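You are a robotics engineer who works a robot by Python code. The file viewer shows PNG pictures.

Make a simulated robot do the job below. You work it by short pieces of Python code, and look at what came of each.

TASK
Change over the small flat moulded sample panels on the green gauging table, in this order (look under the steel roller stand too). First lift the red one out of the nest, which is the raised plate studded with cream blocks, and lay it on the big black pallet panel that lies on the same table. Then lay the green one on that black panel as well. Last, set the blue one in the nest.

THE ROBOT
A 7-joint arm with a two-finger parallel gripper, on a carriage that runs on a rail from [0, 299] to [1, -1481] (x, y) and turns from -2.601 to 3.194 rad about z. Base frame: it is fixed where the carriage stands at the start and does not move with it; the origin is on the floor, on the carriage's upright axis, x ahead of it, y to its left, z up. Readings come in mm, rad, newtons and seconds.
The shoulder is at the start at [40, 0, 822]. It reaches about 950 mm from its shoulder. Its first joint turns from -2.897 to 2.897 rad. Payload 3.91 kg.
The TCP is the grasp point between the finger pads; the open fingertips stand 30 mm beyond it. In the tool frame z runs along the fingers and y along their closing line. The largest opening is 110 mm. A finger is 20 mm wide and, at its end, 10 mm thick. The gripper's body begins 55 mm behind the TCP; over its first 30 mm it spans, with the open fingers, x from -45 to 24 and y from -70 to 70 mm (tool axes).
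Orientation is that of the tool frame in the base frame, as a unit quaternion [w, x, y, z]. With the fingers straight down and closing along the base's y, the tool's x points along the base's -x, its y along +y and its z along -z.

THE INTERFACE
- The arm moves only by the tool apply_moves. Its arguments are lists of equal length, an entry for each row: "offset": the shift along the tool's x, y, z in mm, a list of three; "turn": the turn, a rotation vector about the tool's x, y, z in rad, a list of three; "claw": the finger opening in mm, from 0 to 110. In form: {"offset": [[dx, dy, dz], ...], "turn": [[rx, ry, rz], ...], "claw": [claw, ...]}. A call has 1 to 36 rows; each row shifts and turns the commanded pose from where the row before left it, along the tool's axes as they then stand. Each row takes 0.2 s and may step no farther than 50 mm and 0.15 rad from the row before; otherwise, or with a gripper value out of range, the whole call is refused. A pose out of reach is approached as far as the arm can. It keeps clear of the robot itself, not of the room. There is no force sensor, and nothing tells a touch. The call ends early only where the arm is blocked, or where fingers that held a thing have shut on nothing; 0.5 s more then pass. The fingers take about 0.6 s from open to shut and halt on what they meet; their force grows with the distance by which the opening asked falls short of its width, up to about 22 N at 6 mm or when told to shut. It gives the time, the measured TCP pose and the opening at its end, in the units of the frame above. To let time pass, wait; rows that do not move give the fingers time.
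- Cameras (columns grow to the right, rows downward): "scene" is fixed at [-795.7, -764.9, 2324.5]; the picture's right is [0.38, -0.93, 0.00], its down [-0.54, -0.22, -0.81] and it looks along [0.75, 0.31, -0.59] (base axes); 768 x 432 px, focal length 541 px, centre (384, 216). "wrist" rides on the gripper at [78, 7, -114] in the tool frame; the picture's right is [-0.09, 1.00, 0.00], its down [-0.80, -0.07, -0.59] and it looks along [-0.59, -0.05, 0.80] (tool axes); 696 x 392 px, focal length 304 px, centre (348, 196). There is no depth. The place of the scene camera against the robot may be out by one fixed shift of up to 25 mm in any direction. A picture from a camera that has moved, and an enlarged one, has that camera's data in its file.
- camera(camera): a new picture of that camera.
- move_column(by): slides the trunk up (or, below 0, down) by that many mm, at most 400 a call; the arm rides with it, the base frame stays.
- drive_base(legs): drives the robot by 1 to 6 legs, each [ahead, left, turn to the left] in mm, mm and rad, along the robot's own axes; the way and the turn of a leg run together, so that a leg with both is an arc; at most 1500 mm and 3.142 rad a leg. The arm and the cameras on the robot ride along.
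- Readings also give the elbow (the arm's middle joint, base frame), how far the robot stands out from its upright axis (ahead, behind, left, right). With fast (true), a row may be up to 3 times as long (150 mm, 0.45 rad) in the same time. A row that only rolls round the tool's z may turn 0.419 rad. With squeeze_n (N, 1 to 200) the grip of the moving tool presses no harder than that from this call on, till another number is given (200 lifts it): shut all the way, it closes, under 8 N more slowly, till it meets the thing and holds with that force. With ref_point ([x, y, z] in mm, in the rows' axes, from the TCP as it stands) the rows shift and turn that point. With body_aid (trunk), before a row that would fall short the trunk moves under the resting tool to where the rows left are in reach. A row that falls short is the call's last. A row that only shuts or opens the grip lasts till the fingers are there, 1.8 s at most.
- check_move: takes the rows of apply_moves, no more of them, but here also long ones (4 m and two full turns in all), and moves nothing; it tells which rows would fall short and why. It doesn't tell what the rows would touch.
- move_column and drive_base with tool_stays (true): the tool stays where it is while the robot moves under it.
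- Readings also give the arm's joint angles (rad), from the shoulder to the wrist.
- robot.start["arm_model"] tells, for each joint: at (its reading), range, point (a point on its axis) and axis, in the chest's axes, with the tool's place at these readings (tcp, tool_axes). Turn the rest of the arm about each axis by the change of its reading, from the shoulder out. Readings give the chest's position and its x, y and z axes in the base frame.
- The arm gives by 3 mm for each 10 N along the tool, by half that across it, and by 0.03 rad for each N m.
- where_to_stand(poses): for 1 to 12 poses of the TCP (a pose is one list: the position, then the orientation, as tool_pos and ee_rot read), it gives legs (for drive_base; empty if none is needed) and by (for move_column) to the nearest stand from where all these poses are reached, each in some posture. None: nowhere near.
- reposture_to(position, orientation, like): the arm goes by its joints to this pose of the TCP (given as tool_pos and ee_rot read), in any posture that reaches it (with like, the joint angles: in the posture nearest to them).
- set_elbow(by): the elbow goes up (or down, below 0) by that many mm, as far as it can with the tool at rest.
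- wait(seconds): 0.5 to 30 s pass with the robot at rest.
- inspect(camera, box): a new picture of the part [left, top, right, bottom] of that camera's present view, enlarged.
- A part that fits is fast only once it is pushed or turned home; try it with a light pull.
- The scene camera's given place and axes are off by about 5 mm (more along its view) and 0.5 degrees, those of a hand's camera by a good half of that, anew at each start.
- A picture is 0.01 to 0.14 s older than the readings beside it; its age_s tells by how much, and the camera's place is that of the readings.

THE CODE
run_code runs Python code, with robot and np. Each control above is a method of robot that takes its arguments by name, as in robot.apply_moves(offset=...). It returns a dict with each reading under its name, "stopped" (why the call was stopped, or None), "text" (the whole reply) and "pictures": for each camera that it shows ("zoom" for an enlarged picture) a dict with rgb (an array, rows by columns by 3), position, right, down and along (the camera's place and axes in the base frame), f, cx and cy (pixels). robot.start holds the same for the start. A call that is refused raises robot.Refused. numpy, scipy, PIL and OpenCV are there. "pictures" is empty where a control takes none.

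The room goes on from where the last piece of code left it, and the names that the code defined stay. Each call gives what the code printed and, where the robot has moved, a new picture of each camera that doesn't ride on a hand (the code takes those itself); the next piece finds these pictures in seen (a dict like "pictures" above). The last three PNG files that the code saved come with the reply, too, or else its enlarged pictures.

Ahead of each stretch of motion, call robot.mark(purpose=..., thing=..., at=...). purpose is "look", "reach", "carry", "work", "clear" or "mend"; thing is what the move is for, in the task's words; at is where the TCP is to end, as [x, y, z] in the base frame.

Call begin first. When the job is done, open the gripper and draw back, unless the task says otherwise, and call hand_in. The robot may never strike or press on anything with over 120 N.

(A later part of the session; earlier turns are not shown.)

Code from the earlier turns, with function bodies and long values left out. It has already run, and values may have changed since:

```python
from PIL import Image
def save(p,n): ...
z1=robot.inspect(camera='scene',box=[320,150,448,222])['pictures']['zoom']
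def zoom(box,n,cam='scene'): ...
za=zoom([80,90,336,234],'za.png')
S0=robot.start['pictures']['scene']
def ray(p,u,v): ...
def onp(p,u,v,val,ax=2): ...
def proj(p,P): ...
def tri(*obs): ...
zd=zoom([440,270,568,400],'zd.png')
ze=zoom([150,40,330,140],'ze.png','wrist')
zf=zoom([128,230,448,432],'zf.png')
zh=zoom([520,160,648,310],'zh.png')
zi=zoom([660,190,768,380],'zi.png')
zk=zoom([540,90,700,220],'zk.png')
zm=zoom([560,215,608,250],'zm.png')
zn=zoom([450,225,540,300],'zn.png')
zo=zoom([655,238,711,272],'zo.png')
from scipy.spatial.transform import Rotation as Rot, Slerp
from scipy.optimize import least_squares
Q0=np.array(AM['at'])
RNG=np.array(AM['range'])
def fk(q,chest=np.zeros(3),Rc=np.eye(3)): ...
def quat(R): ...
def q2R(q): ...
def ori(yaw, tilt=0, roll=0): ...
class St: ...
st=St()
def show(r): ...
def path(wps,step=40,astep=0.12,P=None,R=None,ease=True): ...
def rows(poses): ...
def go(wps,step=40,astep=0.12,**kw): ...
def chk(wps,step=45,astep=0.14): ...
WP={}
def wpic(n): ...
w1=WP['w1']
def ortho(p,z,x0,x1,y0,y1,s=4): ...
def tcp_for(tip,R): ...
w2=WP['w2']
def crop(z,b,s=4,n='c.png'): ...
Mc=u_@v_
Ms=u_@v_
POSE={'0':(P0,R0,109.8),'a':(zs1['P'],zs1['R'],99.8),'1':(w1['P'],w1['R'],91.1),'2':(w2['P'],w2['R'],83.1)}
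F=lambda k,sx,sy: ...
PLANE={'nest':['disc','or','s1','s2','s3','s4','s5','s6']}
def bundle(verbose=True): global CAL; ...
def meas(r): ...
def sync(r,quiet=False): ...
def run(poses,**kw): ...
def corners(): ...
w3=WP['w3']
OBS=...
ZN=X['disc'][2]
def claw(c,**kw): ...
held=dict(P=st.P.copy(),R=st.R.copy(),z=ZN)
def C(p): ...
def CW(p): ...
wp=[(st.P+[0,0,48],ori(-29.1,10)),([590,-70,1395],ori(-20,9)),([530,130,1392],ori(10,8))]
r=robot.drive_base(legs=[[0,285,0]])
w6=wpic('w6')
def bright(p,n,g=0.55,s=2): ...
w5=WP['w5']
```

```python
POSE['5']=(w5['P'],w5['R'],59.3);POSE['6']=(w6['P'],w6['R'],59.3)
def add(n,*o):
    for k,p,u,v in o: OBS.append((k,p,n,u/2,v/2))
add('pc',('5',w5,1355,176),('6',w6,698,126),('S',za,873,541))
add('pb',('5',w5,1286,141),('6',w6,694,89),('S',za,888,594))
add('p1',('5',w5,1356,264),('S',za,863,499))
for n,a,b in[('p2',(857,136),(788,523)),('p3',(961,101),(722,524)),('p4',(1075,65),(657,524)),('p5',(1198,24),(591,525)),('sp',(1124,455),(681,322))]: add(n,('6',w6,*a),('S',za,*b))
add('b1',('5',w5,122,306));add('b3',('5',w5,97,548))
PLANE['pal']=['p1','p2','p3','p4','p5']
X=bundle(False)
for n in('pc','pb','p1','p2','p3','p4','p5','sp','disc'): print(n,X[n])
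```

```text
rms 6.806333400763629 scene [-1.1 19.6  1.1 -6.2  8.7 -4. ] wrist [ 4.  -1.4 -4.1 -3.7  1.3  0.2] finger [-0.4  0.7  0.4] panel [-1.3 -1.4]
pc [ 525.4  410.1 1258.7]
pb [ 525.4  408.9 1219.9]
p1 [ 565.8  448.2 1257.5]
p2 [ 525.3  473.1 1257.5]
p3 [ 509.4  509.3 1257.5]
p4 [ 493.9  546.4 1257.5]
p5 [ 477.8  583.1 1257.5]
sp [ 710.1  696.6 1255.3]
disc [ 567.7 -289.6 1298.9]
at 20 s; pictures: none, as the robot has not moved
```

```python
OBS.pop()
X=bundle(False)
for n in('pc','pb','p1','p5','disc'): print(n,X[n])
ZP=X['p2'][2]
ua=np.array([np.cos(np.radians(23.3)),np.sin(np.radians(23.3)),0]);va=np.array([-ua[1],ua[0],0])
spot=X['pc']+115*ua+95*va;print(spot)
Rp=Rot.from_euler('z',23.3+29.1,degrees=True).as_matrix()@held['R']
Gp=np.r_[spot[:2]-6*ua[:2],held['P'][2]-X['disc'][2]+ZP]
print(Gp)
wp=[(Gp+[-12,-20,50],Rp),(Gp+[0,0,12],Rp)]
chk(wp)
robot.mark(purpose='carry',thing='red sample panel',at=Gp.tolist())
r=go(wp,step=30)
w7=wpic('w7');bright(w7,'w7.png')
```

```text
rms 0.42074006148238074 scene [-1.6 20.2  2.  -6.6  8.8 -4.2] wrist [ 4.2 -1.3 -4.3 -3.   0.6  0.2] finger [-0.4  0.8  0.3] panel [-1.2 -1.3]
pc [ 525.6  410.2 1258.6]
pb [ 525.7  408.9 1219.7]
p1 [ 566.2  448.4 1257.3]
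p5 [ 478.   583.4 1257.2]
disc [ 567.7 -289.6 1299.1]
[ 593.7  542.9 1258.6]
[ 588.2  540.5 1289.5]
every row is in reach
t 22.0 stopped None P [ 588.3  542.1 1300. ] err [ 0.1  1.6 -1.5] roterr(mrad) [ 5.2 -4.2 -2. ] grip 59.3
   q [2.094, -0.871, 1.669, 1.031, 0.974, 1.709, -0.435] elbow [217.7, 511.7, 1384.5] base [-2.0, 279.7, 0.0] chest [-0.4, 277.6, 1141.4]
   fk-P [-1.1 -0.7 -1.1] [-1.   1.2  1. ]
at 22 s; pictures: scene, w7.png
```

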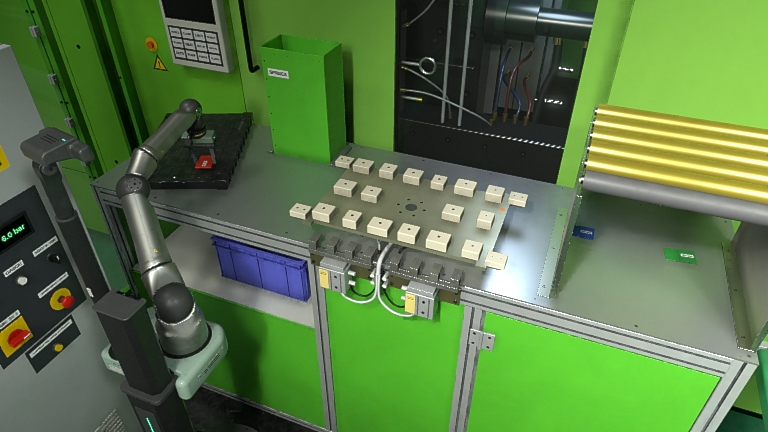

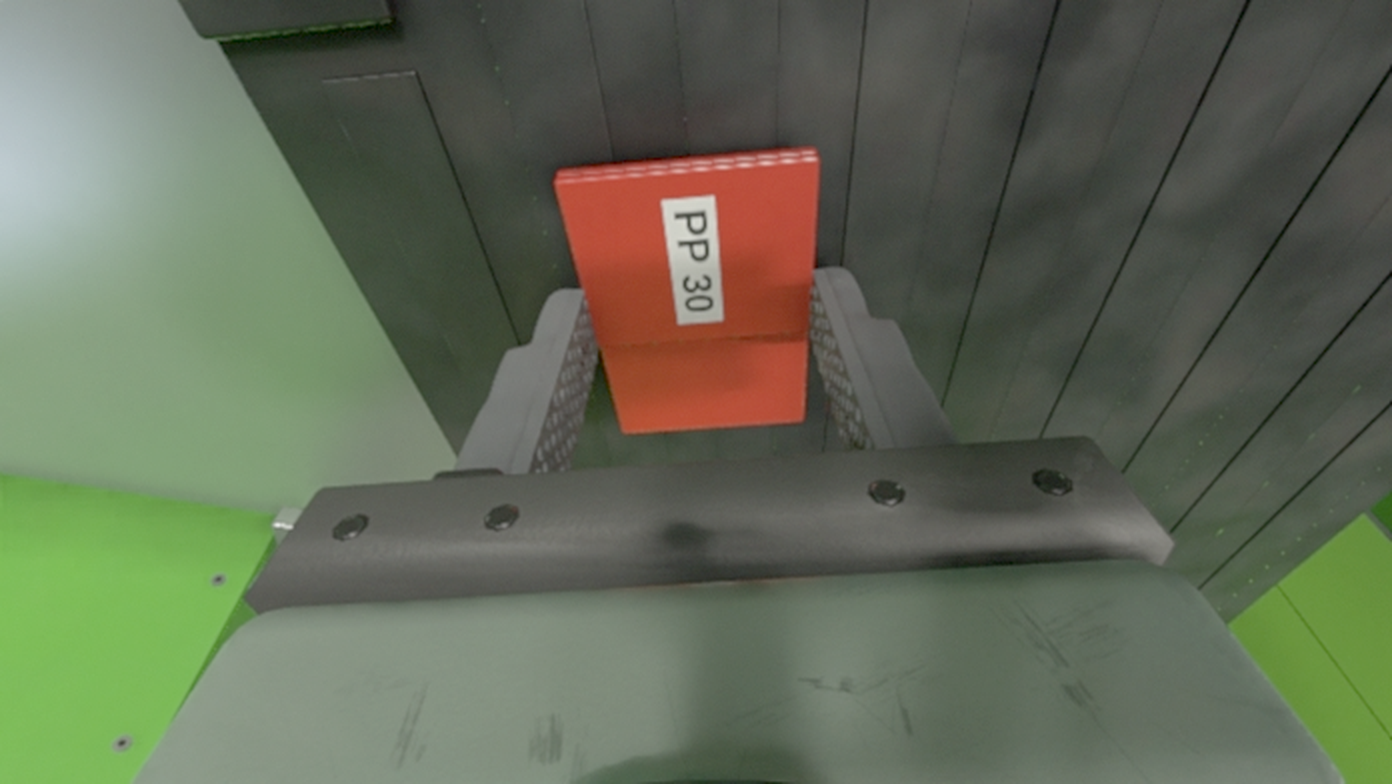

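```python
POSE['7']=(w7['P'],w7['R'],59.3);add('p1',('7',w7,323,81))
X=bundle(False);print(X['p1'],X['disc'])
ZP=X['p1'][2];Gp[2]=held['P'][2]-X['disc'][2]+ZP-0.5
if abs(ZP-1257.3)<2.5:
    r=go([(Gp,Rp)],step=6)
    w8z=zoom([220,40,480,240],'w8z.png','wrist');bright(w8z,'w8z.png',s=1)
    z=zoom([165,135,245,190],'zs.png');bright(z,'zs.png',s=1)
```

```text
rms 0.41852055733154414 scene [-1.5 20.3  1.7 -6.3  8.8 -4.4] wrist [ 4.1 -1.3 -4.3 -3.   0.9  0.2] finger [-0.4  0.8  0.3] panel [-1.2 -1.3]
[ 565.3  446.5 1258.5] [ 567.7 -289.6 1299. ]
t 22.9 stopped None P [ 586.1  540.2 1292.7] err [-2.1 -0.3  2.4] roterr(mrad) [-3.6 -1.9 -0.6] grip 59.3
   q [2.086, -0.876, 1.667, 1.054, 0.969, 1.698, -0.447] elbow [215.4, 515.0, 1381.9] base [-2.0, 279.7, 0.0] chest [-0.4, 277.6, 1141.5]
   fk-P [ 1.  -1.5 -0.4] [ 1.3  2.6 -1.3]
at 23 s; pictures: scene, w8z.png, zs.png
```

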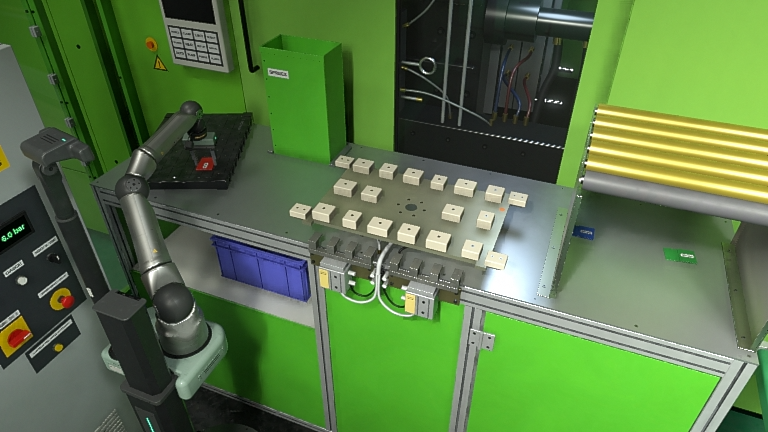

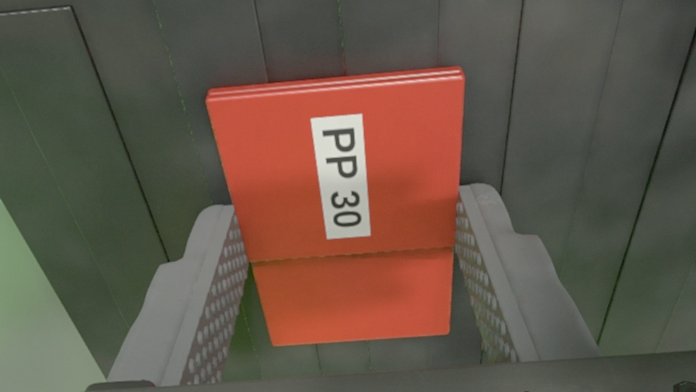

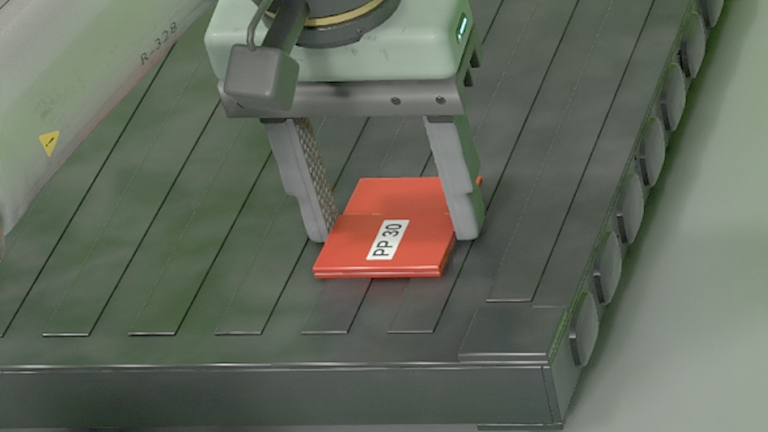

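```python
r=run([(st.P+[0,0,-2],st.R,0)])
robot.mark(purpose='clear',thing='red sample panel',at=(st.P+[-10,-5,50]).tolist())
r=claw(84)
z=zoom([165,135,245,190],'zs.png');bright(z,'zs.png',s=1)
w9z=zoom([220,40,480,240],'w9z.png','wrist')
ZT=1219.5
g=[onp(C(zo),131,121,ZT+2.7),onp(C(zo),167,270,ZT+2.7),onp(C(zo),567,320,ZT+5.4),onp(C(zo),521,168,ZT+5.4)]
print(g,[round(np.linalg.norm(g[i]-g[(i+1)%4]),1) for i in range(4)],np.mean(g,0))
b=[onp(C(zm),*q,ZT+5.4) for q in [(326,130),(308,258),(500,297),(517,169)]]; print(b)
print('left foot',[onp(C(zh),*q,ZT) for q in [(248,389),(283,396),(300,399),(310,137),(335,140)]])
print('right foot',[onp(C(zi),*q,ZT) for q in [(700,359),(732,367),(663,120),(684,122)]])
a=onp(C(zh),300,399,ZT); print('flange top',onp(C(zh),378,104,a[0],0))
def ik(P,R,chest,q0,q3=None,hd=0):
    Rc=Rot.from_euler('z',hd).as_matrix()
    def f(q):
        p,r,pts=fk(q,np.array(chest,float),Rc)
        return np.r_[p-P,300*Rot.from_matrix(r@R.T).as_rotvec(),(0 if q3 is None else 100*(q[2]-q3)),0.05*(q-q0)]
    s=least_squares(f,np.clip(q0,RNG[:,0]+.01,RNG[:,1]-.01),bounds=(RNG[:,0],RNG[:,1]))
    pts=fk(s.x,np.array(chest,float),Rc)[2]
    return np.round(s.x,2).tolist(),round(float(np.linalg.norm(s.fun[:7])),1),pts[3],pts[5]
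gc=np.mean(g,0)
for tilt in(10,15,20,25):
  R=ori(7.5,tilt);P=np.r_[gc[:2],ZT+.5]-R@[10,0,30]
  for yb in(-1150,-1250):
    for q3 in (1.6,2.3):
      print(tilt,yb,ik(P,R,[0,yb,1141.5],np.array([2.6,-.9,q3,.7,1,1.5,0]),q3))
```

```text
t 23.3 stopped None P [ 586.1  540.1 1292.6] err [ 0.  -0.1  1.9] roterr(mrad) [ 1.7  2.4 -1.8] grip 59.3
   q [2.086, -0.876, 1.669, 1.056, 0.97, 1.696, -0.447] elbow [215.4, 515.0, 1381.9] base [-2.0, 279.7, 0.0] chest [-0.5, 277.5, 1141.6]
   fk-P [ 1.1 -1.3 -1.1] [1.8 0.7 0.4]
t 23.9 stopped None P [ 588.1  536.5 1291.5] err [ 2.  -3.6 -1.1] roterr(mrad) [3.7 0.6 4.6] grip 83.2
   q [2.087, -0.873, 1.67, 1.061, 0.97, 1.696, -0.457] elbow [219.4, 516.7, 1382.9] base [-2.0, 279.6, 0.0] chest [-0.5, 277.1, 1141.4]
   fk-P [-1.1 -0.2  0.1] [1.3 1.6 1.3]
[array([  767.7, -1074.1,  1222.2]), array([  709.5, -1081.7,  1222.2]), array([  722.5, -1170.3,  1224.9]), array([  780.8, -1162.9,  1224.9])] [np.float64(58.7), np.float64(89.6), np.float64(58.8), np.float64(89.9)] [  745.1 -1122.2  1223.6]
[array([ 781.9, -814. , 1224.9]), array([ 722.4, -815.5, 1224.9]), array([ 724.5, -864. , 1224.9]), array([ 783.5, -863.5, 1224.9])]
left foot [array([ 402.7, -735.8, 1219.5]), array([ 405.9, -769.6, 1219.5]), array([ 408.1, -785.9, 1219.5]), array([ 869.4, -734.7, 1219.5]), array([ 874.6, -763.8, 1219.5])]
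right foot [array([  405.2, -1251.4,  1219.5]), array([  406. , -1283.8,  1219.5]), array([  869.3, -1251.2,  1219.5]), array([  875.6, -1278.5,  1219.5])]
flange top [ 408.1 -785.3 1573.6]
10 -1150 ([2.86, -1.12, 1.6, 0.45, 1.4, 1.79, -0.33], 4.3, array([  379.6, -1091.9,  1306.3]), array([  709.5, -1125.9,  1451.4]))
10 -1150 ([2.86, -0.94, 2.27, 0.58, 0.73, 1.59, -0.29], 11.5, array([  356.7, -1089.3,  1346.1]), array([  702.1, -1123.4,  1448.9]))
10 -1250 ([2.85, -1.14, 1.6, 0.2, 1.46, 1.8, -0.06], 7.7, array([  381.8, -1187.3,  1299.9]), array([  705.9, -1127.9,  1450. ]))
10 -1250 ([2.86, -1.06, 2.3, 0.24, 0.77, 1.72, -0.04], 7.8, array([  378.6, -1182.2,  1304.7]), array([  705.7, -1127.7,  1449.9]))
15 -1150 ([2.75, -1.09, 1.6, 0.67, 1.36, 1.68, -0.43], 0.0, array([  366.7, -1054.6,  1314.8]), array([  694.4, -1129. ,  1449.6]))
15 -1150 ([2.84, -0.89, 2.3, 0.67, 0.71, 1.49, -0.32], 0.0, array([  346.5, -1084.6,  1359.8]), array([  694.4, -1129. ,  1449.6]))
15 -1250 ([2.67, -1.11, 1.6, 0.54, 1.36, 1.69, -0.23], 0.0, array([  360.9, -1127.8,  1308.6]), array([  694.4, -1129. ,  1449.6]))
15 -1250 ([2.74, -0.95, 2.3, 0.54, 0.71, 1.53, -0.13], 0.0, array([  349.3, -1150.2,  1342. ]), array([  694.4, -1129. ,  1449.6]))
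20 -1150 ([2.64, -1.07, 1.6, 0.87, 1.34, 1.57, -0.53], 0.0, array([  350.7, -1023.7,  1324.1]), array([  674.7, -1131.6,  1444.2]))
20 -1150 ([2.77, -0.81, 2.3, 0.87, 0.7, 1.32, -0.37], 0.0, array([  323.1, -1069.3,  1384.8]), array([  674.7, -1131.6,  1444.2]))
20 -1250 ([2.54, -1.08, 1.6, 0.78, 1.32, 1.56, -0.34], 0.0, array([  338. , -1089.3,  1318.2]), array([  674.7, -1131.6,  1444.2]))
20 -1250 ([2.65, -0.85, 2.3, 0.78, 0.67, 1.34, -0.2], 0.0, array([  319.9, -1130.9,  1372.5]), array([  674.7, -1131.6,  1444.2]))
25 -1150 ([2.56, -1.04, 1.6, 1.02, 1.35, 1.46, -0.6], 0.0, array([  335.4, -1001.5,  1332.6]), array([  655.6, -1134.1,  1437.2]))
25 -1150 ([2.71, -0.74, 2.3, 1.02, 0.7, 1.17, -0.42], 0.0, array([  302.7, -1060.7,  1403.9]), array([  655.6, -1134.1,  1437.2]))
25 -1250 ([2.44, -1.06, 1.6, 0.95, 1.31, 1.44, -0.42], 0.0, array([  318. , -1064.7,  1326.6]), array([  655.6, -1134.1,  1437.2]))
25 -1250 ([2.58, -0.78, 2.3, 0.95, 0.65, 1.18, -0.24], 0.0, array([  296.4, -1121.6,  1393.7]), array([  655.6, -1134.1,  1437.2]))
at 24 s; pictures: scene, zs.png, w9z.png
```

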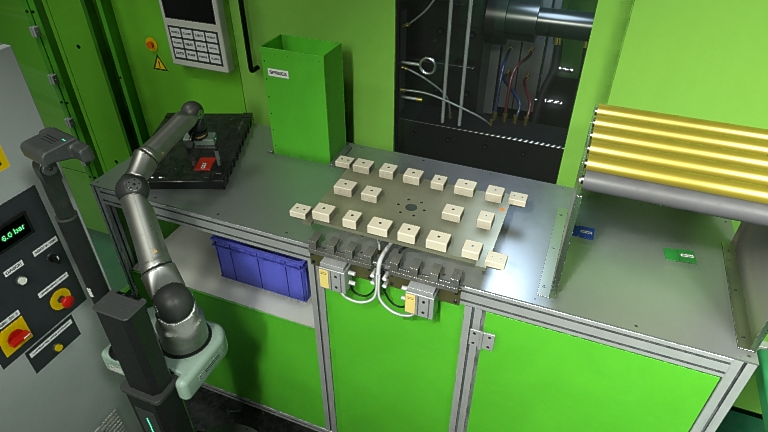

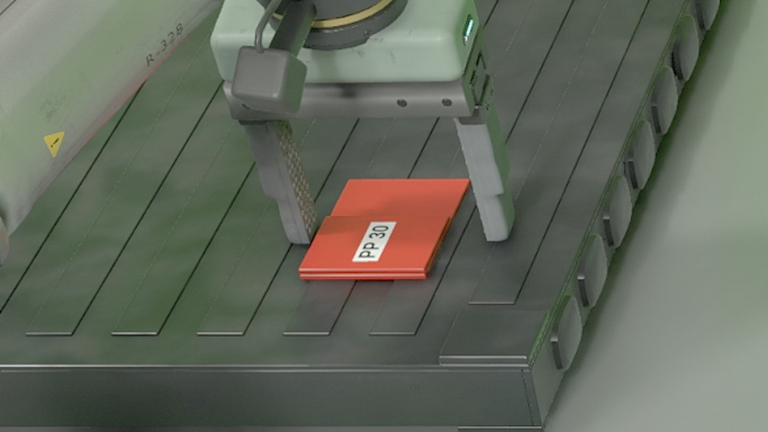

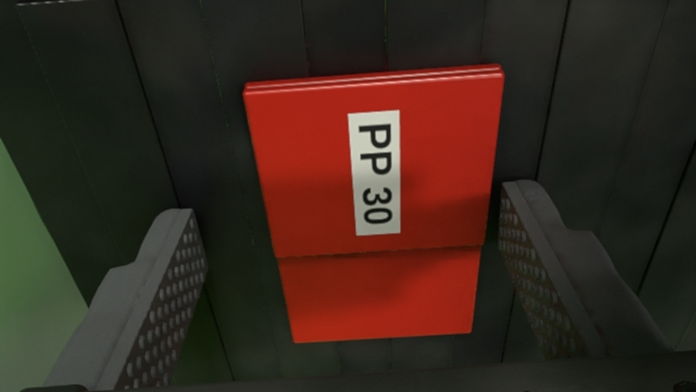

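```python
st.claw=84
r=go([(st.P+[0,0,55],st.R)],step=25)
w10=wpic('w10');bright(w10,'w10.png')
def jac(q,chest):
    p,R,pts=fk(q,chest);J=np.zeros((6,7));Je=np.zeros((3,7))
    for i in range(7):
        d=np.array(q,float);d[i]+=1e-5;p2,R2,pt2=fk(d,chest);J[:3,i]=(p2-p)/1e-5;J[3:,i]=300*Rot.from_matrix(R2@R.T).as_rotvec()/1e-5;Je[:,i]=(pt2[3]-pts[3])/1e-5
    return p,R,J,Je,pts
def sim(q,wps,chest,we=0):
    q=np.array(q,float);chest=np.array(chest,float);p,R,_=fk(q,chest)
    for P,Rr_,_ in path(wps,20,0.06,P=p,R=R):
        for it in range(4):
            p,R,J,Je,pts=jac(q,chest);e=np.r_[P-p,300*Rot.from_matrix(Rr_@R.T).as_rotvec()]
            Wi=np.linalg.inv(np.eye(7)+we*Je.T@Je/1e4);q+=Wi@J.T@np.linalg.solve(J@Wi@J.T+1*np.eye(6),e)
    return np.round(q,2).tolist(),fk(q,chest)[2][3]
def swivel(q):
    pts=fk(q)[2];a=pts[5]-pts[1];a/=np.linalg.norm(a);e=pts[3]-pts[1];e-=a*(e@a);u=np.array([0,0,1.])-a*a[2];u/=np.linalg.norm(u);return round(np.degrees(np.arctan2(e@np.cross(u,a),e@u)),1)
for we in(0,1,10):
    print(sim(Q0,[([195,-140,1100],ori(-10,0))],[0,0,821.5],we))
    print(sim([1.429,-0.511,0.34,1.778,0.171,1.848,-0.908],[([560,-20,1425],ori(-28,18))],[0,0,1141.5],we))
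    print(sim([2.288,-0.517,1.676,1.122,0.52,1.593,0.084],[([630.5,-102,1379],ori(-29,8))],[0,0,1141.5],we))
    print(sim([2.766,-0.909,1.552,0.902,1.049,1.833,-0.134],[([635,-108,1380],ori(-29.1,10)),([590,-70,1395],ori(-20,9)),([530,130,1392],ori(10,8))],[0,0,1141.5],we))
for q in(Q0,[1.429,-0.511,0.34,1.778,0.171,1.848,-0.908],[2.288,-0.517,1.676,1.122,0.52,1.593,0.084],[2.861,-0.864,1.571,0.702,1.08,1.944,-0.045],[2.766,-0.909,1.552,0.902,1.049,1.833,-0.134],[2.063,-0.696,1.461,1.154,0.824,1.833,-0.44],[2.087,-0.873,1.67,1.061,0.97,1.696,-0.457],r['joint angles']): print(swivel(q))
print({k:v for k,v in robot.check_move(offset=[[0,0,-10]],turn=[[0,0,0]],claw=[84]).items() if k!='pictures'})
```

```text
t 25.2 stopped None P [ 587.7  539.5 1344.2] err [-0.4  3.  -2.3] roterr(mrad) [-2.6  1.5  3.8] grip 84.3
   q [2.194, -0.843, 1.693, 0.836, 0.979, 1.829, -0.372] elbow [237.5, 488.0, 1391.5] base [-2.0, 279.7, 0.0] chest [-0.3, 277.5, 1141.4]
   fk-P [-0.7 -0.2  0.8] [-0.8 -0.2  1.1]
([0.39, -0.46, -0.18, 1.77, -0.08, 1.82, -0.39], array([ -89.1,   45.1, 1178.1]))
([2.29, -0.5, 1.69, 1.12, 0.5, 1.59, 0.09], array([ 191.5,  116.9, 1472. ]))
([2.9, -0.75, 1.95, 0.69, 0.76, 1.85, 0.04], array([ 309.2,   29.9, 1410.7]))
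([2.06, -0.75, 1.38, 1.17, 0.89, 1.87, -0.49], array([ 192.7,  205.6, 1424.8]))
([0.44, -0.46, -0.15, 1.77, -0.07, 1.82, -0.42], array([ -84.6,   52.2, 1178.7]))
([2.36, -0.39, 1.95, 1.12, 0.31, 1.54, 0.21], array([ 175.7,   86.3, 1487.9]))
([2.93, -0.71, 2.09, 0.69, 0.65, 1.82, 0.08], array([ 302.9,   23.4, 1417.6]))
([2.16, -0.96, 1.1, 1.17, 1.18, 2.07, -0.62], array([ 234.7,  231.1, 1375.1]))
([0.49, -0.46, -0.13, 1.77, -0.06, 1.82, -0.45], array([ -79.9,   59.2, 1179.2]))
([2.45, -0.33, 2.16, 1.12, 0.19, 1.52, 0.28], array([ 168.9,   65.8, 1494.9]))
([2.97, -0.67, 2.24, 0.69, 0.53, 1.8, 0.12], array([ 296.8,   15.5, 1423.7]))
([2.34, -1.17, 0.76, 1.17, 1.55, 2.34, -0.69], array([ 294.5,  225.2, 1315.7]))
-10.1
24.4
44.8
74.0
72.6
61.3
63.3
64.9
{'stopped': None, 'text': 'every row is in reach', 'every row is in reach': ''}
at 25 s; pictures: scene, w10.png
```

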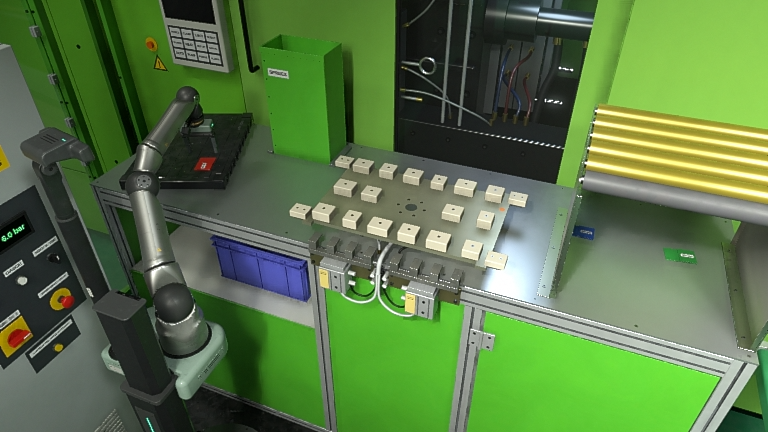

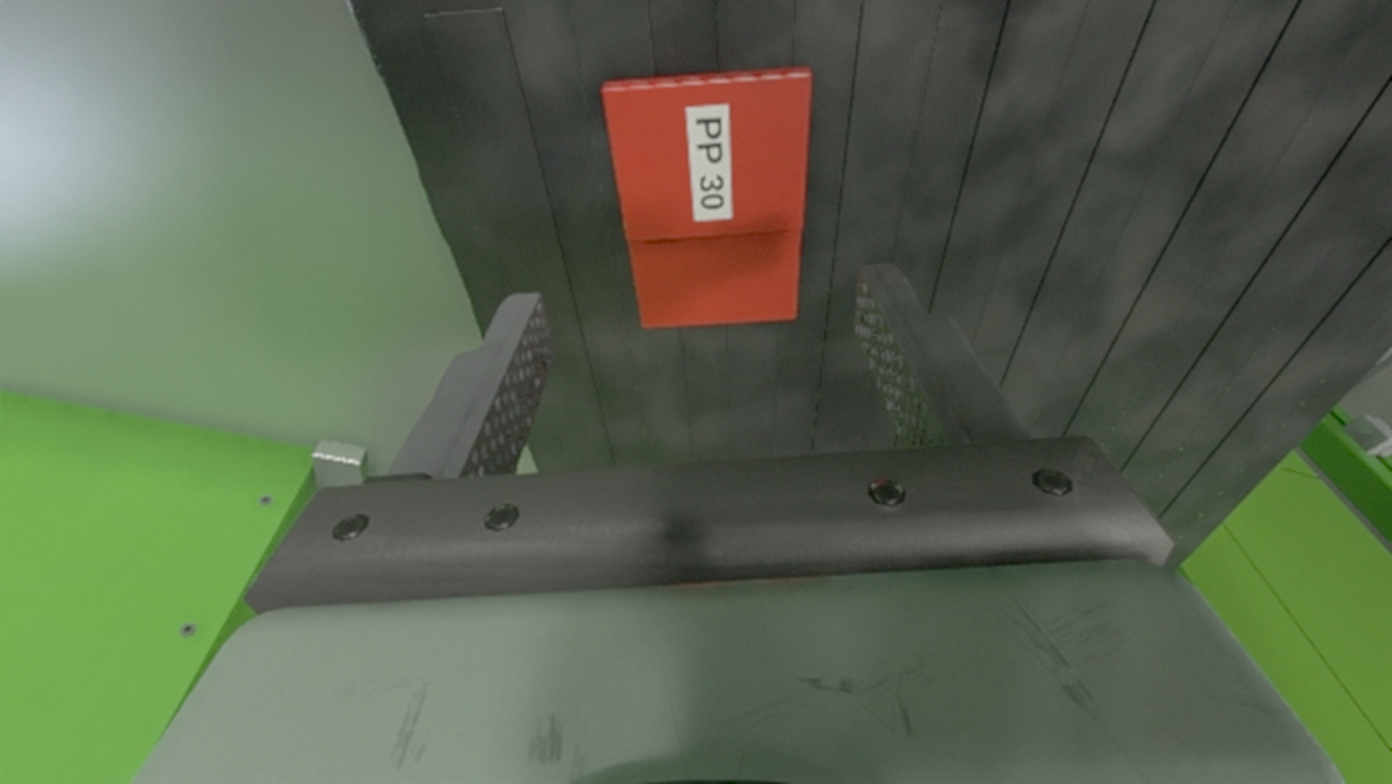

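```python
ch=np.array(st.last['chest position']);qn=np.array(st.last['joint angles'])
Rt=ori(7.5,20);Pt=np.array([325,ch[1]+20,1385.])
qt,e,el,wr=ik(Pt,Rt,ch,np.array([0,-.4,0,1.7,0,1.5,0]),0.);print(qt,e,el,wr)
for a in np.linspace(0,1,11):
    p,R,pts=fk(qn+(np.array(qt)-qn)*a,ch);print(round(a,1),p,'tip',p+R@[0,0,30],'zdir',R[:,2]*100,'elbow',pts[3])
Rg=ori(7.5,18);Gg=np.r_[gc[:2],ZT+.5]-Rg@[10,0,30]
for yb in(-1090,-1122):
  print(sim(qt,[([380,yb+10,1300],Rg),([520,-1110,1285],Rg),([700,-1125,1280],Rg),(Gg,Rg)],[0,yb,1141.5]))
print([onp(C(zk),*q,-776,1) for q in [(253,297),(266,242),(278,194),(286,149),(294,107),(303,68)]])
for x in (425,440,455,470): print(x,onp(C(zk),253,297,x,0))
for zz in (1590,1600,1610): print(zz,[onp(C(zk),*q,zz) for q in [(253,297),(266,242),(278,194),(286,149),(294,107),(303,68)]])
```

```text
[-0.05, -0.47, 0.0, 1.92, 0.03, 1.34, -0.08] 0.0 [ -97.2  270.6 1497.9] [ 255.5  288.3 1577.6]
0.0 [ 587.4  538.4 1345. ] tip [ 591.3  540.  1315.3] zdir [ 12.8   5.2 -99. ] elbow [ 237.5  488.5 1390.8]
0.1 [ 541.7  556.5 1383.5] tip [ 548.8  555.7 1354.3] zdir [ 23.8  -2.8 -97.1] elbow [ 180.4  514.3 1406. ]
0.2 [ 491.7  559.9 1424.1] tip [ 502.   557.7 1396. ] zdir [ 34.3  -7.5 -93.6] elbow [ 120.8  525.4 1420.3]
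0.3 [ 441.2  548.  1461.6] tip [ 454.1  545.1 1434.7] zdir [ 43.2  -9.4 -89.7] elbow [  62.5  522.1 1433.8]
0.4 [ 394.7  521.6 1491.3] tip [ 409.6  518.8 1465.4] zdir [ 49.7  -9.1 -86.3] elbow [   8.9  505.4 1446.3]
0.5 [ 356.5  483.7 1509.3] tip [ 372.6  481.5 1484. ] zdir [ 53.6  -7.3 -84.1] elbow [ -36.9  477.3 1457.7]
0.6 [ 329.9  439.  1512.9] tip [ 346.4  437.7 1487.9] zdir [ 54.8  -4.6 -83.5] elbow [ -72.7  440.5 1468. ]
0.7 [ 315.8  393.4 1501.2] tip [ 331.8  392.9 1475.8] zdir [ 53.3  -1.5 -84.6] elbow [ -96.8  398.2 1477. ]
0.8 [ 312.6  352.2 1474.7] tip [ 327.4  352.6 1448.6] zdir [ 49.2   1.5 -87.1] elbow [-108.8  353.7 1484.9]
0.9 [ 317.   319.6 1435.2] tip [ 329.8  320.7 1408.1] zdir [ 42.7   3.7 -90.3] elbow [-109.   310.1 1491.7]
1.0 [ 324.1  297.7 1385.9] tip [ 334.4  299.1 1357.7] zdir [ 34.2   4.6 -93.8] elbow [ -98.5  270.6 1497.3]
([0.02, 0.75, -0.09, 0.79, 0.13, 1.3, -0.23], array([  325.5, -1100.4,  1395. ]))
([-0.01, 0.74, -0.05, 0.8, 0.08, 1.29, -0.16], array([  324. , -1122. ,  1396.8]))
[array([ 562.9, -776. , 1528.6]), array([ 604. , -776. , 1558.3]), array([ 617.7, -776. , 1596.5]), array([ 750.9, -776. , 1572.6]), array([ 870.1, -776. , 1558.3]), array([ 916. , -776. , 1578.1])]
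425 [ 425.  -772.8 1609.4]
440 [ 440.  -773.2 1600.6]
455 [ 455.  -773.5 1591.8]
470 [ 470.  -773.9 1583. ]
1590 [array([ 458.1, -773.6, 1590. ]), array([ 546.1, -774.7, 1590. ]), array([ 630.4, -776.3, 1590. ]), array([ 715.2, -775.3, 1590. ]), array([ 801.4, -774.7, 1590. ]), array([ 888.6, -775.5, 1590. ])]
1600 [array([ 441. , -773.2, 1600. ]), array([ 527.9, -774.3, 1600. ]), array([ 611. , -775.9, 1600. ]), array([ 694.7, -774.9, 1600. ]), array([ 779.7, -774.3, 1600. ]), array([ 865.7, -775.1, 1600. ])]
1610 [array([ 424. , -772.8, 1610. ]), array([ 509.6, -773.9, 1610. ]), array([ 591.6, -775.4, 1610. ]), array([ 674.1, -774.4, 1610. ]), array([ 758. , -773.9, 1610. ]), array([ 842.8, -774.7, 1610. ])]
at 25 s; pictures: none, as the robot has not moved
```

```python
zt=zoom([10,110,140,330],'zt.png')
def shifted(p,d):
    q=C(p);q['position']=q['position']-np.array(d);return q
print('led',tri((C(zf),172,86),(shifted(S0,[0,0,320]),158,163),(shifted(S0,[0,277,320]),63,141)))
print('pole',tri((C(zf),135,145),(shifted(S0,[0,0,320]),140,190),(shifted(S0,[0,277,320]),47,167)))
```

```text
led (array([ -28.5,  105.3, 1387.4]), [1.8, 0.8, 2.6])
pole (array([ -87.7,  117.1, 1345.3]), [4.6, 3.9, 2.6])
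at 25 s; pictures: zt.png
```

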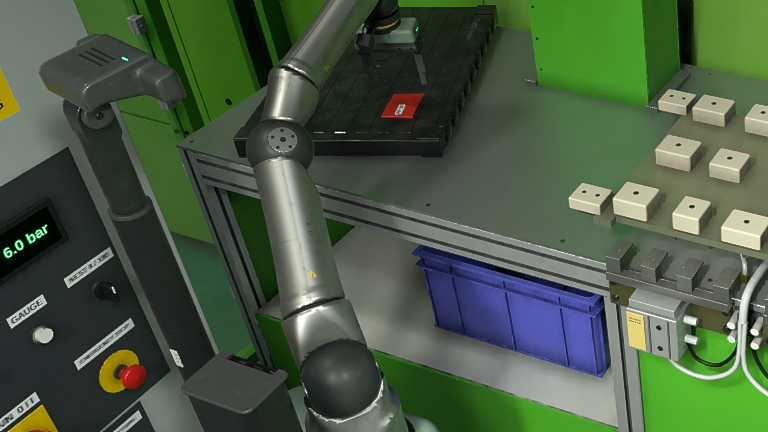

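```python
for dy in (300,360):
  for q3 in (1.0,1.3):
    Rt=ori(20,14);Pt=np.array([320,ch[1]+dy,1385.])
    qt,e,el,wr=ik(Pt,Rt,ch,np.array([0.4,0,q3,1.3,0,1.5,0]),q3);print(dy,qt,e,el-ch,wr-ch,swivel(qt))
    md=[];ps=[]
    for a in np.linspace(0,1,11):
        p,R,pts=fk(qn+(np.array(qt)-qn)*a);md.append(np.linalg.norm(pts[3][:2]-[-88,117]));ps.append(p+ch)
    print('  mast',round(min(md)),ps[3],ps[5],ps[7])
    yb=-1190
    for wps in ([([370,-1000,1300],Rg)],[([370,-1000,1300],Rg),([520,-1110,1285],Rg)],[([370,-1000,1300],Rg),([520,-1110,1285],Rg),([700,-1125,1280],Rg),(Gg,Rg)]):
        s_=sim(qt,wps,[0,yb,1141.5]);print('  ',s_,swivel(s_[0]))
```

```text
300 [0.27, -0.15, 1.0, 1.58, 0.04, 1.42, 0.39] 0.0 [ 12.5  40.5 378.8] [273.7 282.9 442.5] 11.3
  mast 75 [ 449.9  598.  1438. ] [ 381.   590.6 1466.1] [ 343.3  573.6 1458.8]
   ([0.33, -0.29, 0.74, 1.95, 0.12, 1.11, 0.24], array([  -30. , -1138.9,  1513.4])) 16.5
   ([0.43, 0.08, 0.64, 1.71, -0.08, 1.05, 0.1], array([  105.4, -1195.1,  1517.7])) -3.5
   ([0.12, 0.79, 0.54, 0.78, -0.42, 1.33, 0.12], array([  333.8, -1205.7,  1385.1])) -23.8
300 [0.69, -0.3, 1.24, 1.55, 0.23, 1.46, 0.22] 9.3 [-14.4  91.2 366.9] [278.8 289.1 443.7] 25.6
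  mast 74 [ 480.7  592.7 1406.3] [ 417.9  599.1 1426.5] [ 369.8  593.1 1426.1]
   ([0.62, -0.39, 0.9, 1.95, 0.28, 1.14, 0.08], array([  -44.5, -1094.2,  1501.4])) 26.1
   ([0.74, 0.11, 0.99, 1.71, -0.15, 1.05, 0.15], array([  108.8, -1209.9,  1516.6])) -6.8
   ([0.2, 0.84, 0.78, 0.78, -0.61, 1.37, 0.19], array([  339.8, -1223.1,  1375.8])) -35.3
360 [-0.06, 0.1, 1.0, 1.44, -0.24, 1.46, 0.71] 0.0 [ 94.9  35.2 376.3] [273.7 342.9 442.5] -7.0
  mast 96 [ 417.2  604.6 1473.8] [ 350.   586.8 1508.4] [ 332.2  575.6 1492.3]
   ([0.18, -0.26, 0.63, 1.95, 0.06, 1.11, 0.3], array([  -22.7, -1156. ,  1516.7])) 12.9
   ([0.27, 0.08, 0.47, 1.71, -0.06, 1.05, 0.08], array([  104.4, -1190.3,  1517.9])) -2.7
   ([0.07, 0.77, 0.41, 0.78, -0.31, 1.32, 0.08], array([  331.1, -1195.2,  1388.7])) -17.9
360 [0.16, 0.16, 1.3, 1.44, -0.32, 1.48, 0.78] 0.0 [115.2  24.8 373.6] [273.7 342.9 442.5] -13.0
  mast 113 [ 429.5  598.2 1460.9] [ 363.9  586.8 1490.2] [ 339.5  580.4 1476.4]
   ([0.43, -0.32, 0.8, 1.95, 0.17, 1.12, 0.19], array([  -35.1, -1125.3,  1510.3])) 19.5
   ([0.52, 0.09, 0.74, 1.71, -0.1, 1.05, 0.11], array([  106.1, -1198.5,  1517.6])) -4.5
   ([0.15, 0.81, 0.62, 0.78, -0.48, 1.34, 0.15], array([  335.5, -1211.3,  1382.5])) -27.7
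at 25 s; pictures: none, as the robot has not moved
```

```python
Rt=ori(10,14);Pt=np.array([320,ch[1]+365,1385.])
qt,e,el,wr=ik(Pt,Rt,ch,np.array([0.1,0.1,1.15,1.4,-.3,1.5,0.7]),1.15);print(qt,e)
robot.mark(purpose='reach',thing='green sample panel',at=Gg.tolist())
r=robot.reposture_to(position=Pt.tolist(),orientation=[float(x) for x in quat(Rt)],like=qt)
st.P,st.R=Pt,Rt;sync(r);print(r['stands out'])
if not r['stopped'] and r['stands out'][0]<385 and np.linalg.norm(st.P-Pt)<10:
    r=robot.drive_base(legs=[[0,-1195-r['chest position'][1],0]]);sync(r)
    if r['stopped']: print(r['text'])
    w11=wpic('w11')
```

```text
[-0.01, 0.17, 1.15, 1.41, -0.36, 1.52, 0.96] 0.0
t 30.2 stopped None P [ 320.   642.9 1385.4] err [0.  0.4 0.4] roterr(mrad) [ 0.7 -1.1  1. ] grip 84.3
   q [-0.019, 0.162, 1.133, 1.408, -0.347, 1.518, 0.956] elbow [114.2, 315.4, 1515.0] base [-2.0, 279.7, 0.0] chest [-0.3, 277.6, 1141.5]
   fk-P [ 0.4 -0.5  0.3] [ 3.2 -0.9 -0.3]
[352.0, 209.0, 422.0, 1969.0]
t 37.6 stopped None P [ 319.9 -847.2 1385. ] err [   -0.1 -1490.1    -0.4] roterr(mrad) [ 1.3 -0.1  6.4] grip 84.3
   q [-0.021, 0.164, 1.133, 1.408, -0.347, 1.518, 0.958] elbow [120.2, -1179.7, 1512.9] base [0.6, -1217.1, 0.008] chest [1.4, -1213.8, 1141.8]
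   fk-P [-0.4  0.9  0.3] [ 2.   1.3 -0.2]
at 38 s; pictures: scene, w11.png
```

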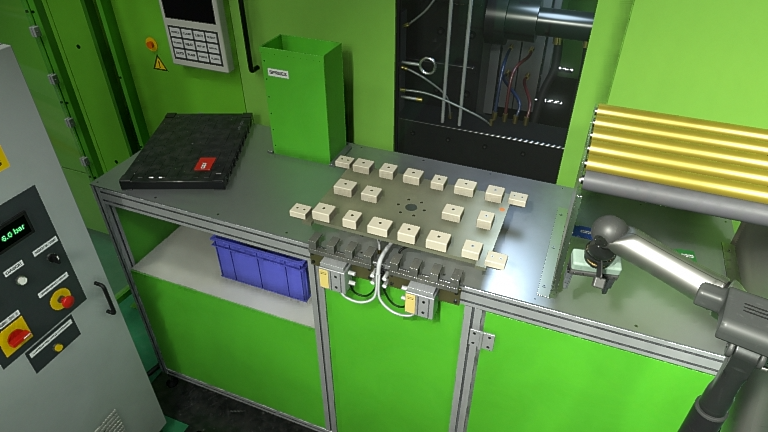

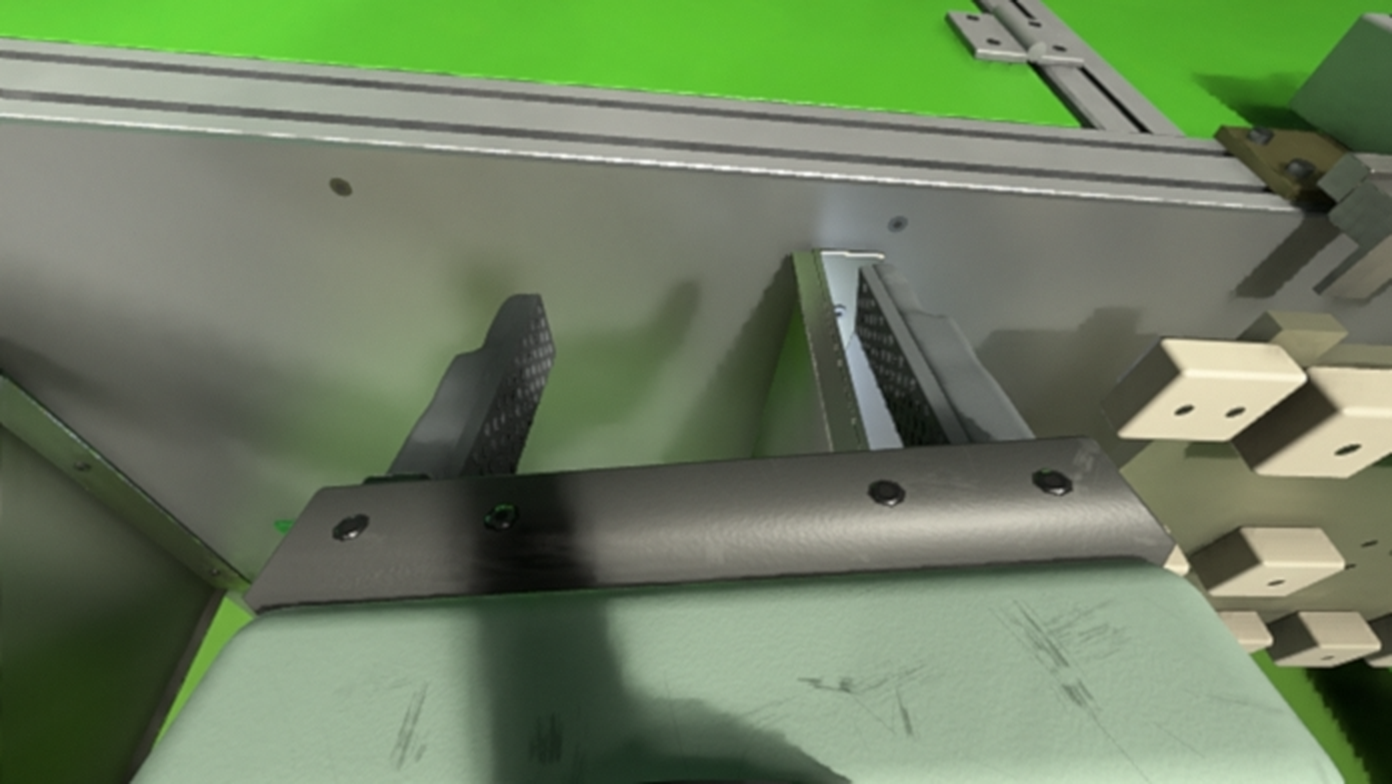

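```python
ch=np.array(st.last['chest position']);qn=np.array(st.last['joint angles'])
POSE['11']=(w11['P'],w11['R'],84.3)
OBS+=[('11',w11,'t1',170.3,93.3),('S',zi,'t1',468,309),('11',w11,'t2',448.7,112),('S',zn,'t2',614,425),('11',w11,'fl',396.5,126.5),('S',zn,'fl',730,424)]
PLANE['tab']=['t1','t2','fl','pb']
X=bundle(False);print([X[k] for k in PLANE['tab']])
def clear(q,chest):
    p,R,pts=fk(q,chest)
    S=[(pts[1]+(pts[3]-pts[1])*a,55) for a in np.linspace(0,1,12)]+[(pts[4]+(pts[5]-pts[4])*a,45) for a in np.linspace(0,1,12)]+[((pts[3]+pts[4])/2,48)]
    S+=[(p+R@[x,y,z],0) for x in(-45,24) for y in(-72,72) for z in(-55,-110)]+[(p+R@[84,7,-122],25)]
    B={'L':([403,-787,1220],[875,-735,1630]),'R':([403,-1290,1220],[875,-1262,1630]),'roll':([405,-1290,1568],[900,-770,1635]),'tab':([355,-1320,0],[1010,900,1220])}
    return {k:round(min(np.linalg.norm(c-np.clip(c,*b))-r_ for c,r_ in S)) for k,b in B.items()}
def simc(q,wps,chest):
    q=np.array(q,float);chest=np.array(chest,float);p,R,_=fk(q,chest);m={};qs=[]
    for P,Rr_,_ in path(wps,20,0.06,P=p,R=R):
        for it in range(4):
            p,R,J,Je,pts=jac(q,chest);e=np.r_[P-p,300*Rot.from_matrix(Rr_@R.T).as_rotvec()];q+=J.T@np.linalg.solve(J@J.T+np.eye(6),e)
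        c=clear(q,chest);c['mast']=round(np.linalg.norm((pts[3]-chest)[:2]-[-88,117])-80);qs.append(q.copy())
        for k in c: m[k]=min(m.get(k,999),c[k])
    qs=np.array(qs)
    print(np.round(q,2).tolist(),fk(q,chest)[2][3],swivel(q),m,'lim',round(float(min((qs-RNG[:,0]).min(),(RNG[:,1]-qs).min())),2));return q
for mid in ([[400,-940,1300],[560,-1085,1285]],[[370,-1000,1300],[520,-1110,1285]],[[370,-1080,1300],[500,-1140,1285]],[[380,-1120,1300],[520,-1160,1285]]):
    simc(qn,[(m,ori(7.5,22)) for m in mid]+[([700,-1127,1285],ori(7.5,20)),(Gg,Rg)],ch)
```

```text
rms 0.45228591974076826 scene [-1.5 20.   1.3 -6.1  8.7 -4.4] wrist [ 4.2 -1.4 -4.3 -3.4  0.8  0.2] finger [-0.4  0.8  0.3] panel [-1.2 -1.3]
[array([  385.1, -1004.6,  1220. ]), array([ 385.3, -734.1, 1219.8]), array([ 406.8, -785.2, 1220.2]), array([ 525.4,  408.7, 1220. ])]
[0.12, 0.82, 0.66, 0.77, -0.52, 1.35, 0.19] [  339.8 -1226.3  1379.8] -29.5 {'L': 43, 'R': -4, 'roll': 27, 'tab': 77, 'mast': 81} lim 0.53
[0.06, 0.79, 0.5, 0.77, -0.39, 1.33, 0.15] [  335.8 -1214.5  1385.1] -22.0 {'L': 63, 'R': 9, 'roll': 25, 'tab': 77, 'mast': 15} lim 0.53
[0.03, 0.78, 0.41, 0.77, -0.32, 1.32, 0.12] [  333.9 -1208.2  1387.3] -18.1 {'L': 63, 'R': 16, 'roll': 25, 'tab': 77, 'mast': -1} lim 0.51
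[0.02, 0.78, 0.37, 0.77, -0.29, 1.32, 0.11] [  333.1 -1205.2  1388.1] -16.4 {'L': 63, 'R': 19, 'roll': 24, 'tab': 77, 'mast': -3} lim 0.5
at 38 s; pictures: none, as the robot has not moved
```

```python
for Pe,t in (([430,-1000,1295],24),([450,-1040,1290],26),([470,-1080,1288],26)):
    Re=ori(7.5,t);qe,e,el,wr=ik(np.array(Pe),Re,ch,np.array([-0.6,0,-.15,1.8,0,1.1,0.3]),-0.15);print(qe,e,el,wr)
    m={};zs=[]
    for a in np.linspace(0,1,21):
        q=qn+(np.array(qe)-qn)*a;c=clear(q,ch);zs.append(fk(q,ch)[0][2])
        for k in c:m[k]=min(m.get(k,999),c[k])
    print(m,min(zs))
    simc(qe,[([580,-1115,1285],ori(7.5,24)),([700,-1127,1285],ori(7.5,20)),(Gg,Rg)],ch)
```

```text
[-0.75, -0.08, -0.15, 1.87, -0.23, 0.99, 0.56] 0.0 [   50.1 -1213.5  1523.6] [  347.3 -1011.   1482.3]
{'L': 29, 'R': 186, 'roll': 55, 'tab': 115} 1294.0302868525941
[-0.27, 0.77, -0.35, 0.77, 0.27, 1.32, -0.11] [  325.7 -1149.7  1388.6] 15.2 {'L': 146, 'R': 56, 'roll': 27, 'tab': 77, 'mast': 100} lim 0.69
[-0.63, -0.1, -0.15, 1.91, -0.21, 0.91, 0.44] 0.0 [   43.7 -1219.1  1523.7] [  360.9 -1051.8  1474.2]
{'L': 27, 'R': 141, 'roll': 47, 'tab': 109} 1290.5137774856876
[-0.25, 0.77, -0.29, 0.77, 0.23, 1.31, -0.09] [  325.8 -1153.9  1389.6] 12.8 {'L': 186, 'R': 56, 'roll': 27, 'tab': 77, 'mast': 100} lim 0.67
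[-0.51, -0.09, -0.15, 1.91, -0.14, 0.88, 0.29] 0.0 [   45.5 -1218.   1523.7] [  380.9 -1091.8  1472.2]
{'L': 25, 'R': 104, 'roll': 34, 'tab': 106} 1286.9181373783442
[-0.22, 0.77, -0.23, 0.77, 0.18, 1.31, -0.07] [  326.  -1158.6  1390.4] 10.1 {'L': 221, 'R': 56, 'roll': 26, 'tab': 77, 'mast': 103} lim 0.68
at 38 s; pictures: none, as the robot has not moved
```

```python
Pe=np.array([425,-1000,1295.]);Re=ori(7.5,24);qe,e,el,wr=ik(Pe,Re,ch,np.array([-0.6,0,-.1,1.8,0,1.1,0.3]),-0.1)
r=robot.reposture_to(position=Pe.tolist(),orientation=[float(x) for x in quat(Re)],like=qe)
st.P,st.R=Pe,Re;sync(r)
if not r['stopped']:
    w12=wpic('w12')
    r=go([([520,-1085,1287],ori(7.5,26),100),([620,-1128,1285],ori(7.5,25),110)],step=35)
    w13=wpic('w13')
```

```text
t 40.3 stopped None P [  424.1 -1001.5  1295.2] err [-0.9 -1.5  0.2] roterr(mrad) [ 2.4 -0.9  2.6] grip 84.3
   q [-0.651, -0.091, -0.063, 1.881, -0.229, 0.983, 0.555] elbow [45.1, -1214.3, 1522.2] base [0.6, -1217.3, 0.008] chest [0.8, -1215.4, 1141.4]
   fk-P [ 1.1 -0.6 -0.4] [-2.9 -1.3 -1.7]
t 42.4 stopped None P [  620.  -1127.2  1285.8] err [0.  0.8 0.8] roterr(mrad) [ 2.  -0.  -1.3] grip 108.4
   q [-0.401, 0.286, -0.333, 1.477, 0.126, 0.96, -0.07] elbow [173.9, -1170.2, 1497.4] base [0.6, -1217.3, 0.008] chest [0.6, -1215.1, 1141.4]
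   fk-P [ 0.9 -1.5 -1.8] [-0.2  1.2  0.2]
at 42 s; pictures: scene, w12.png, w13.png
```

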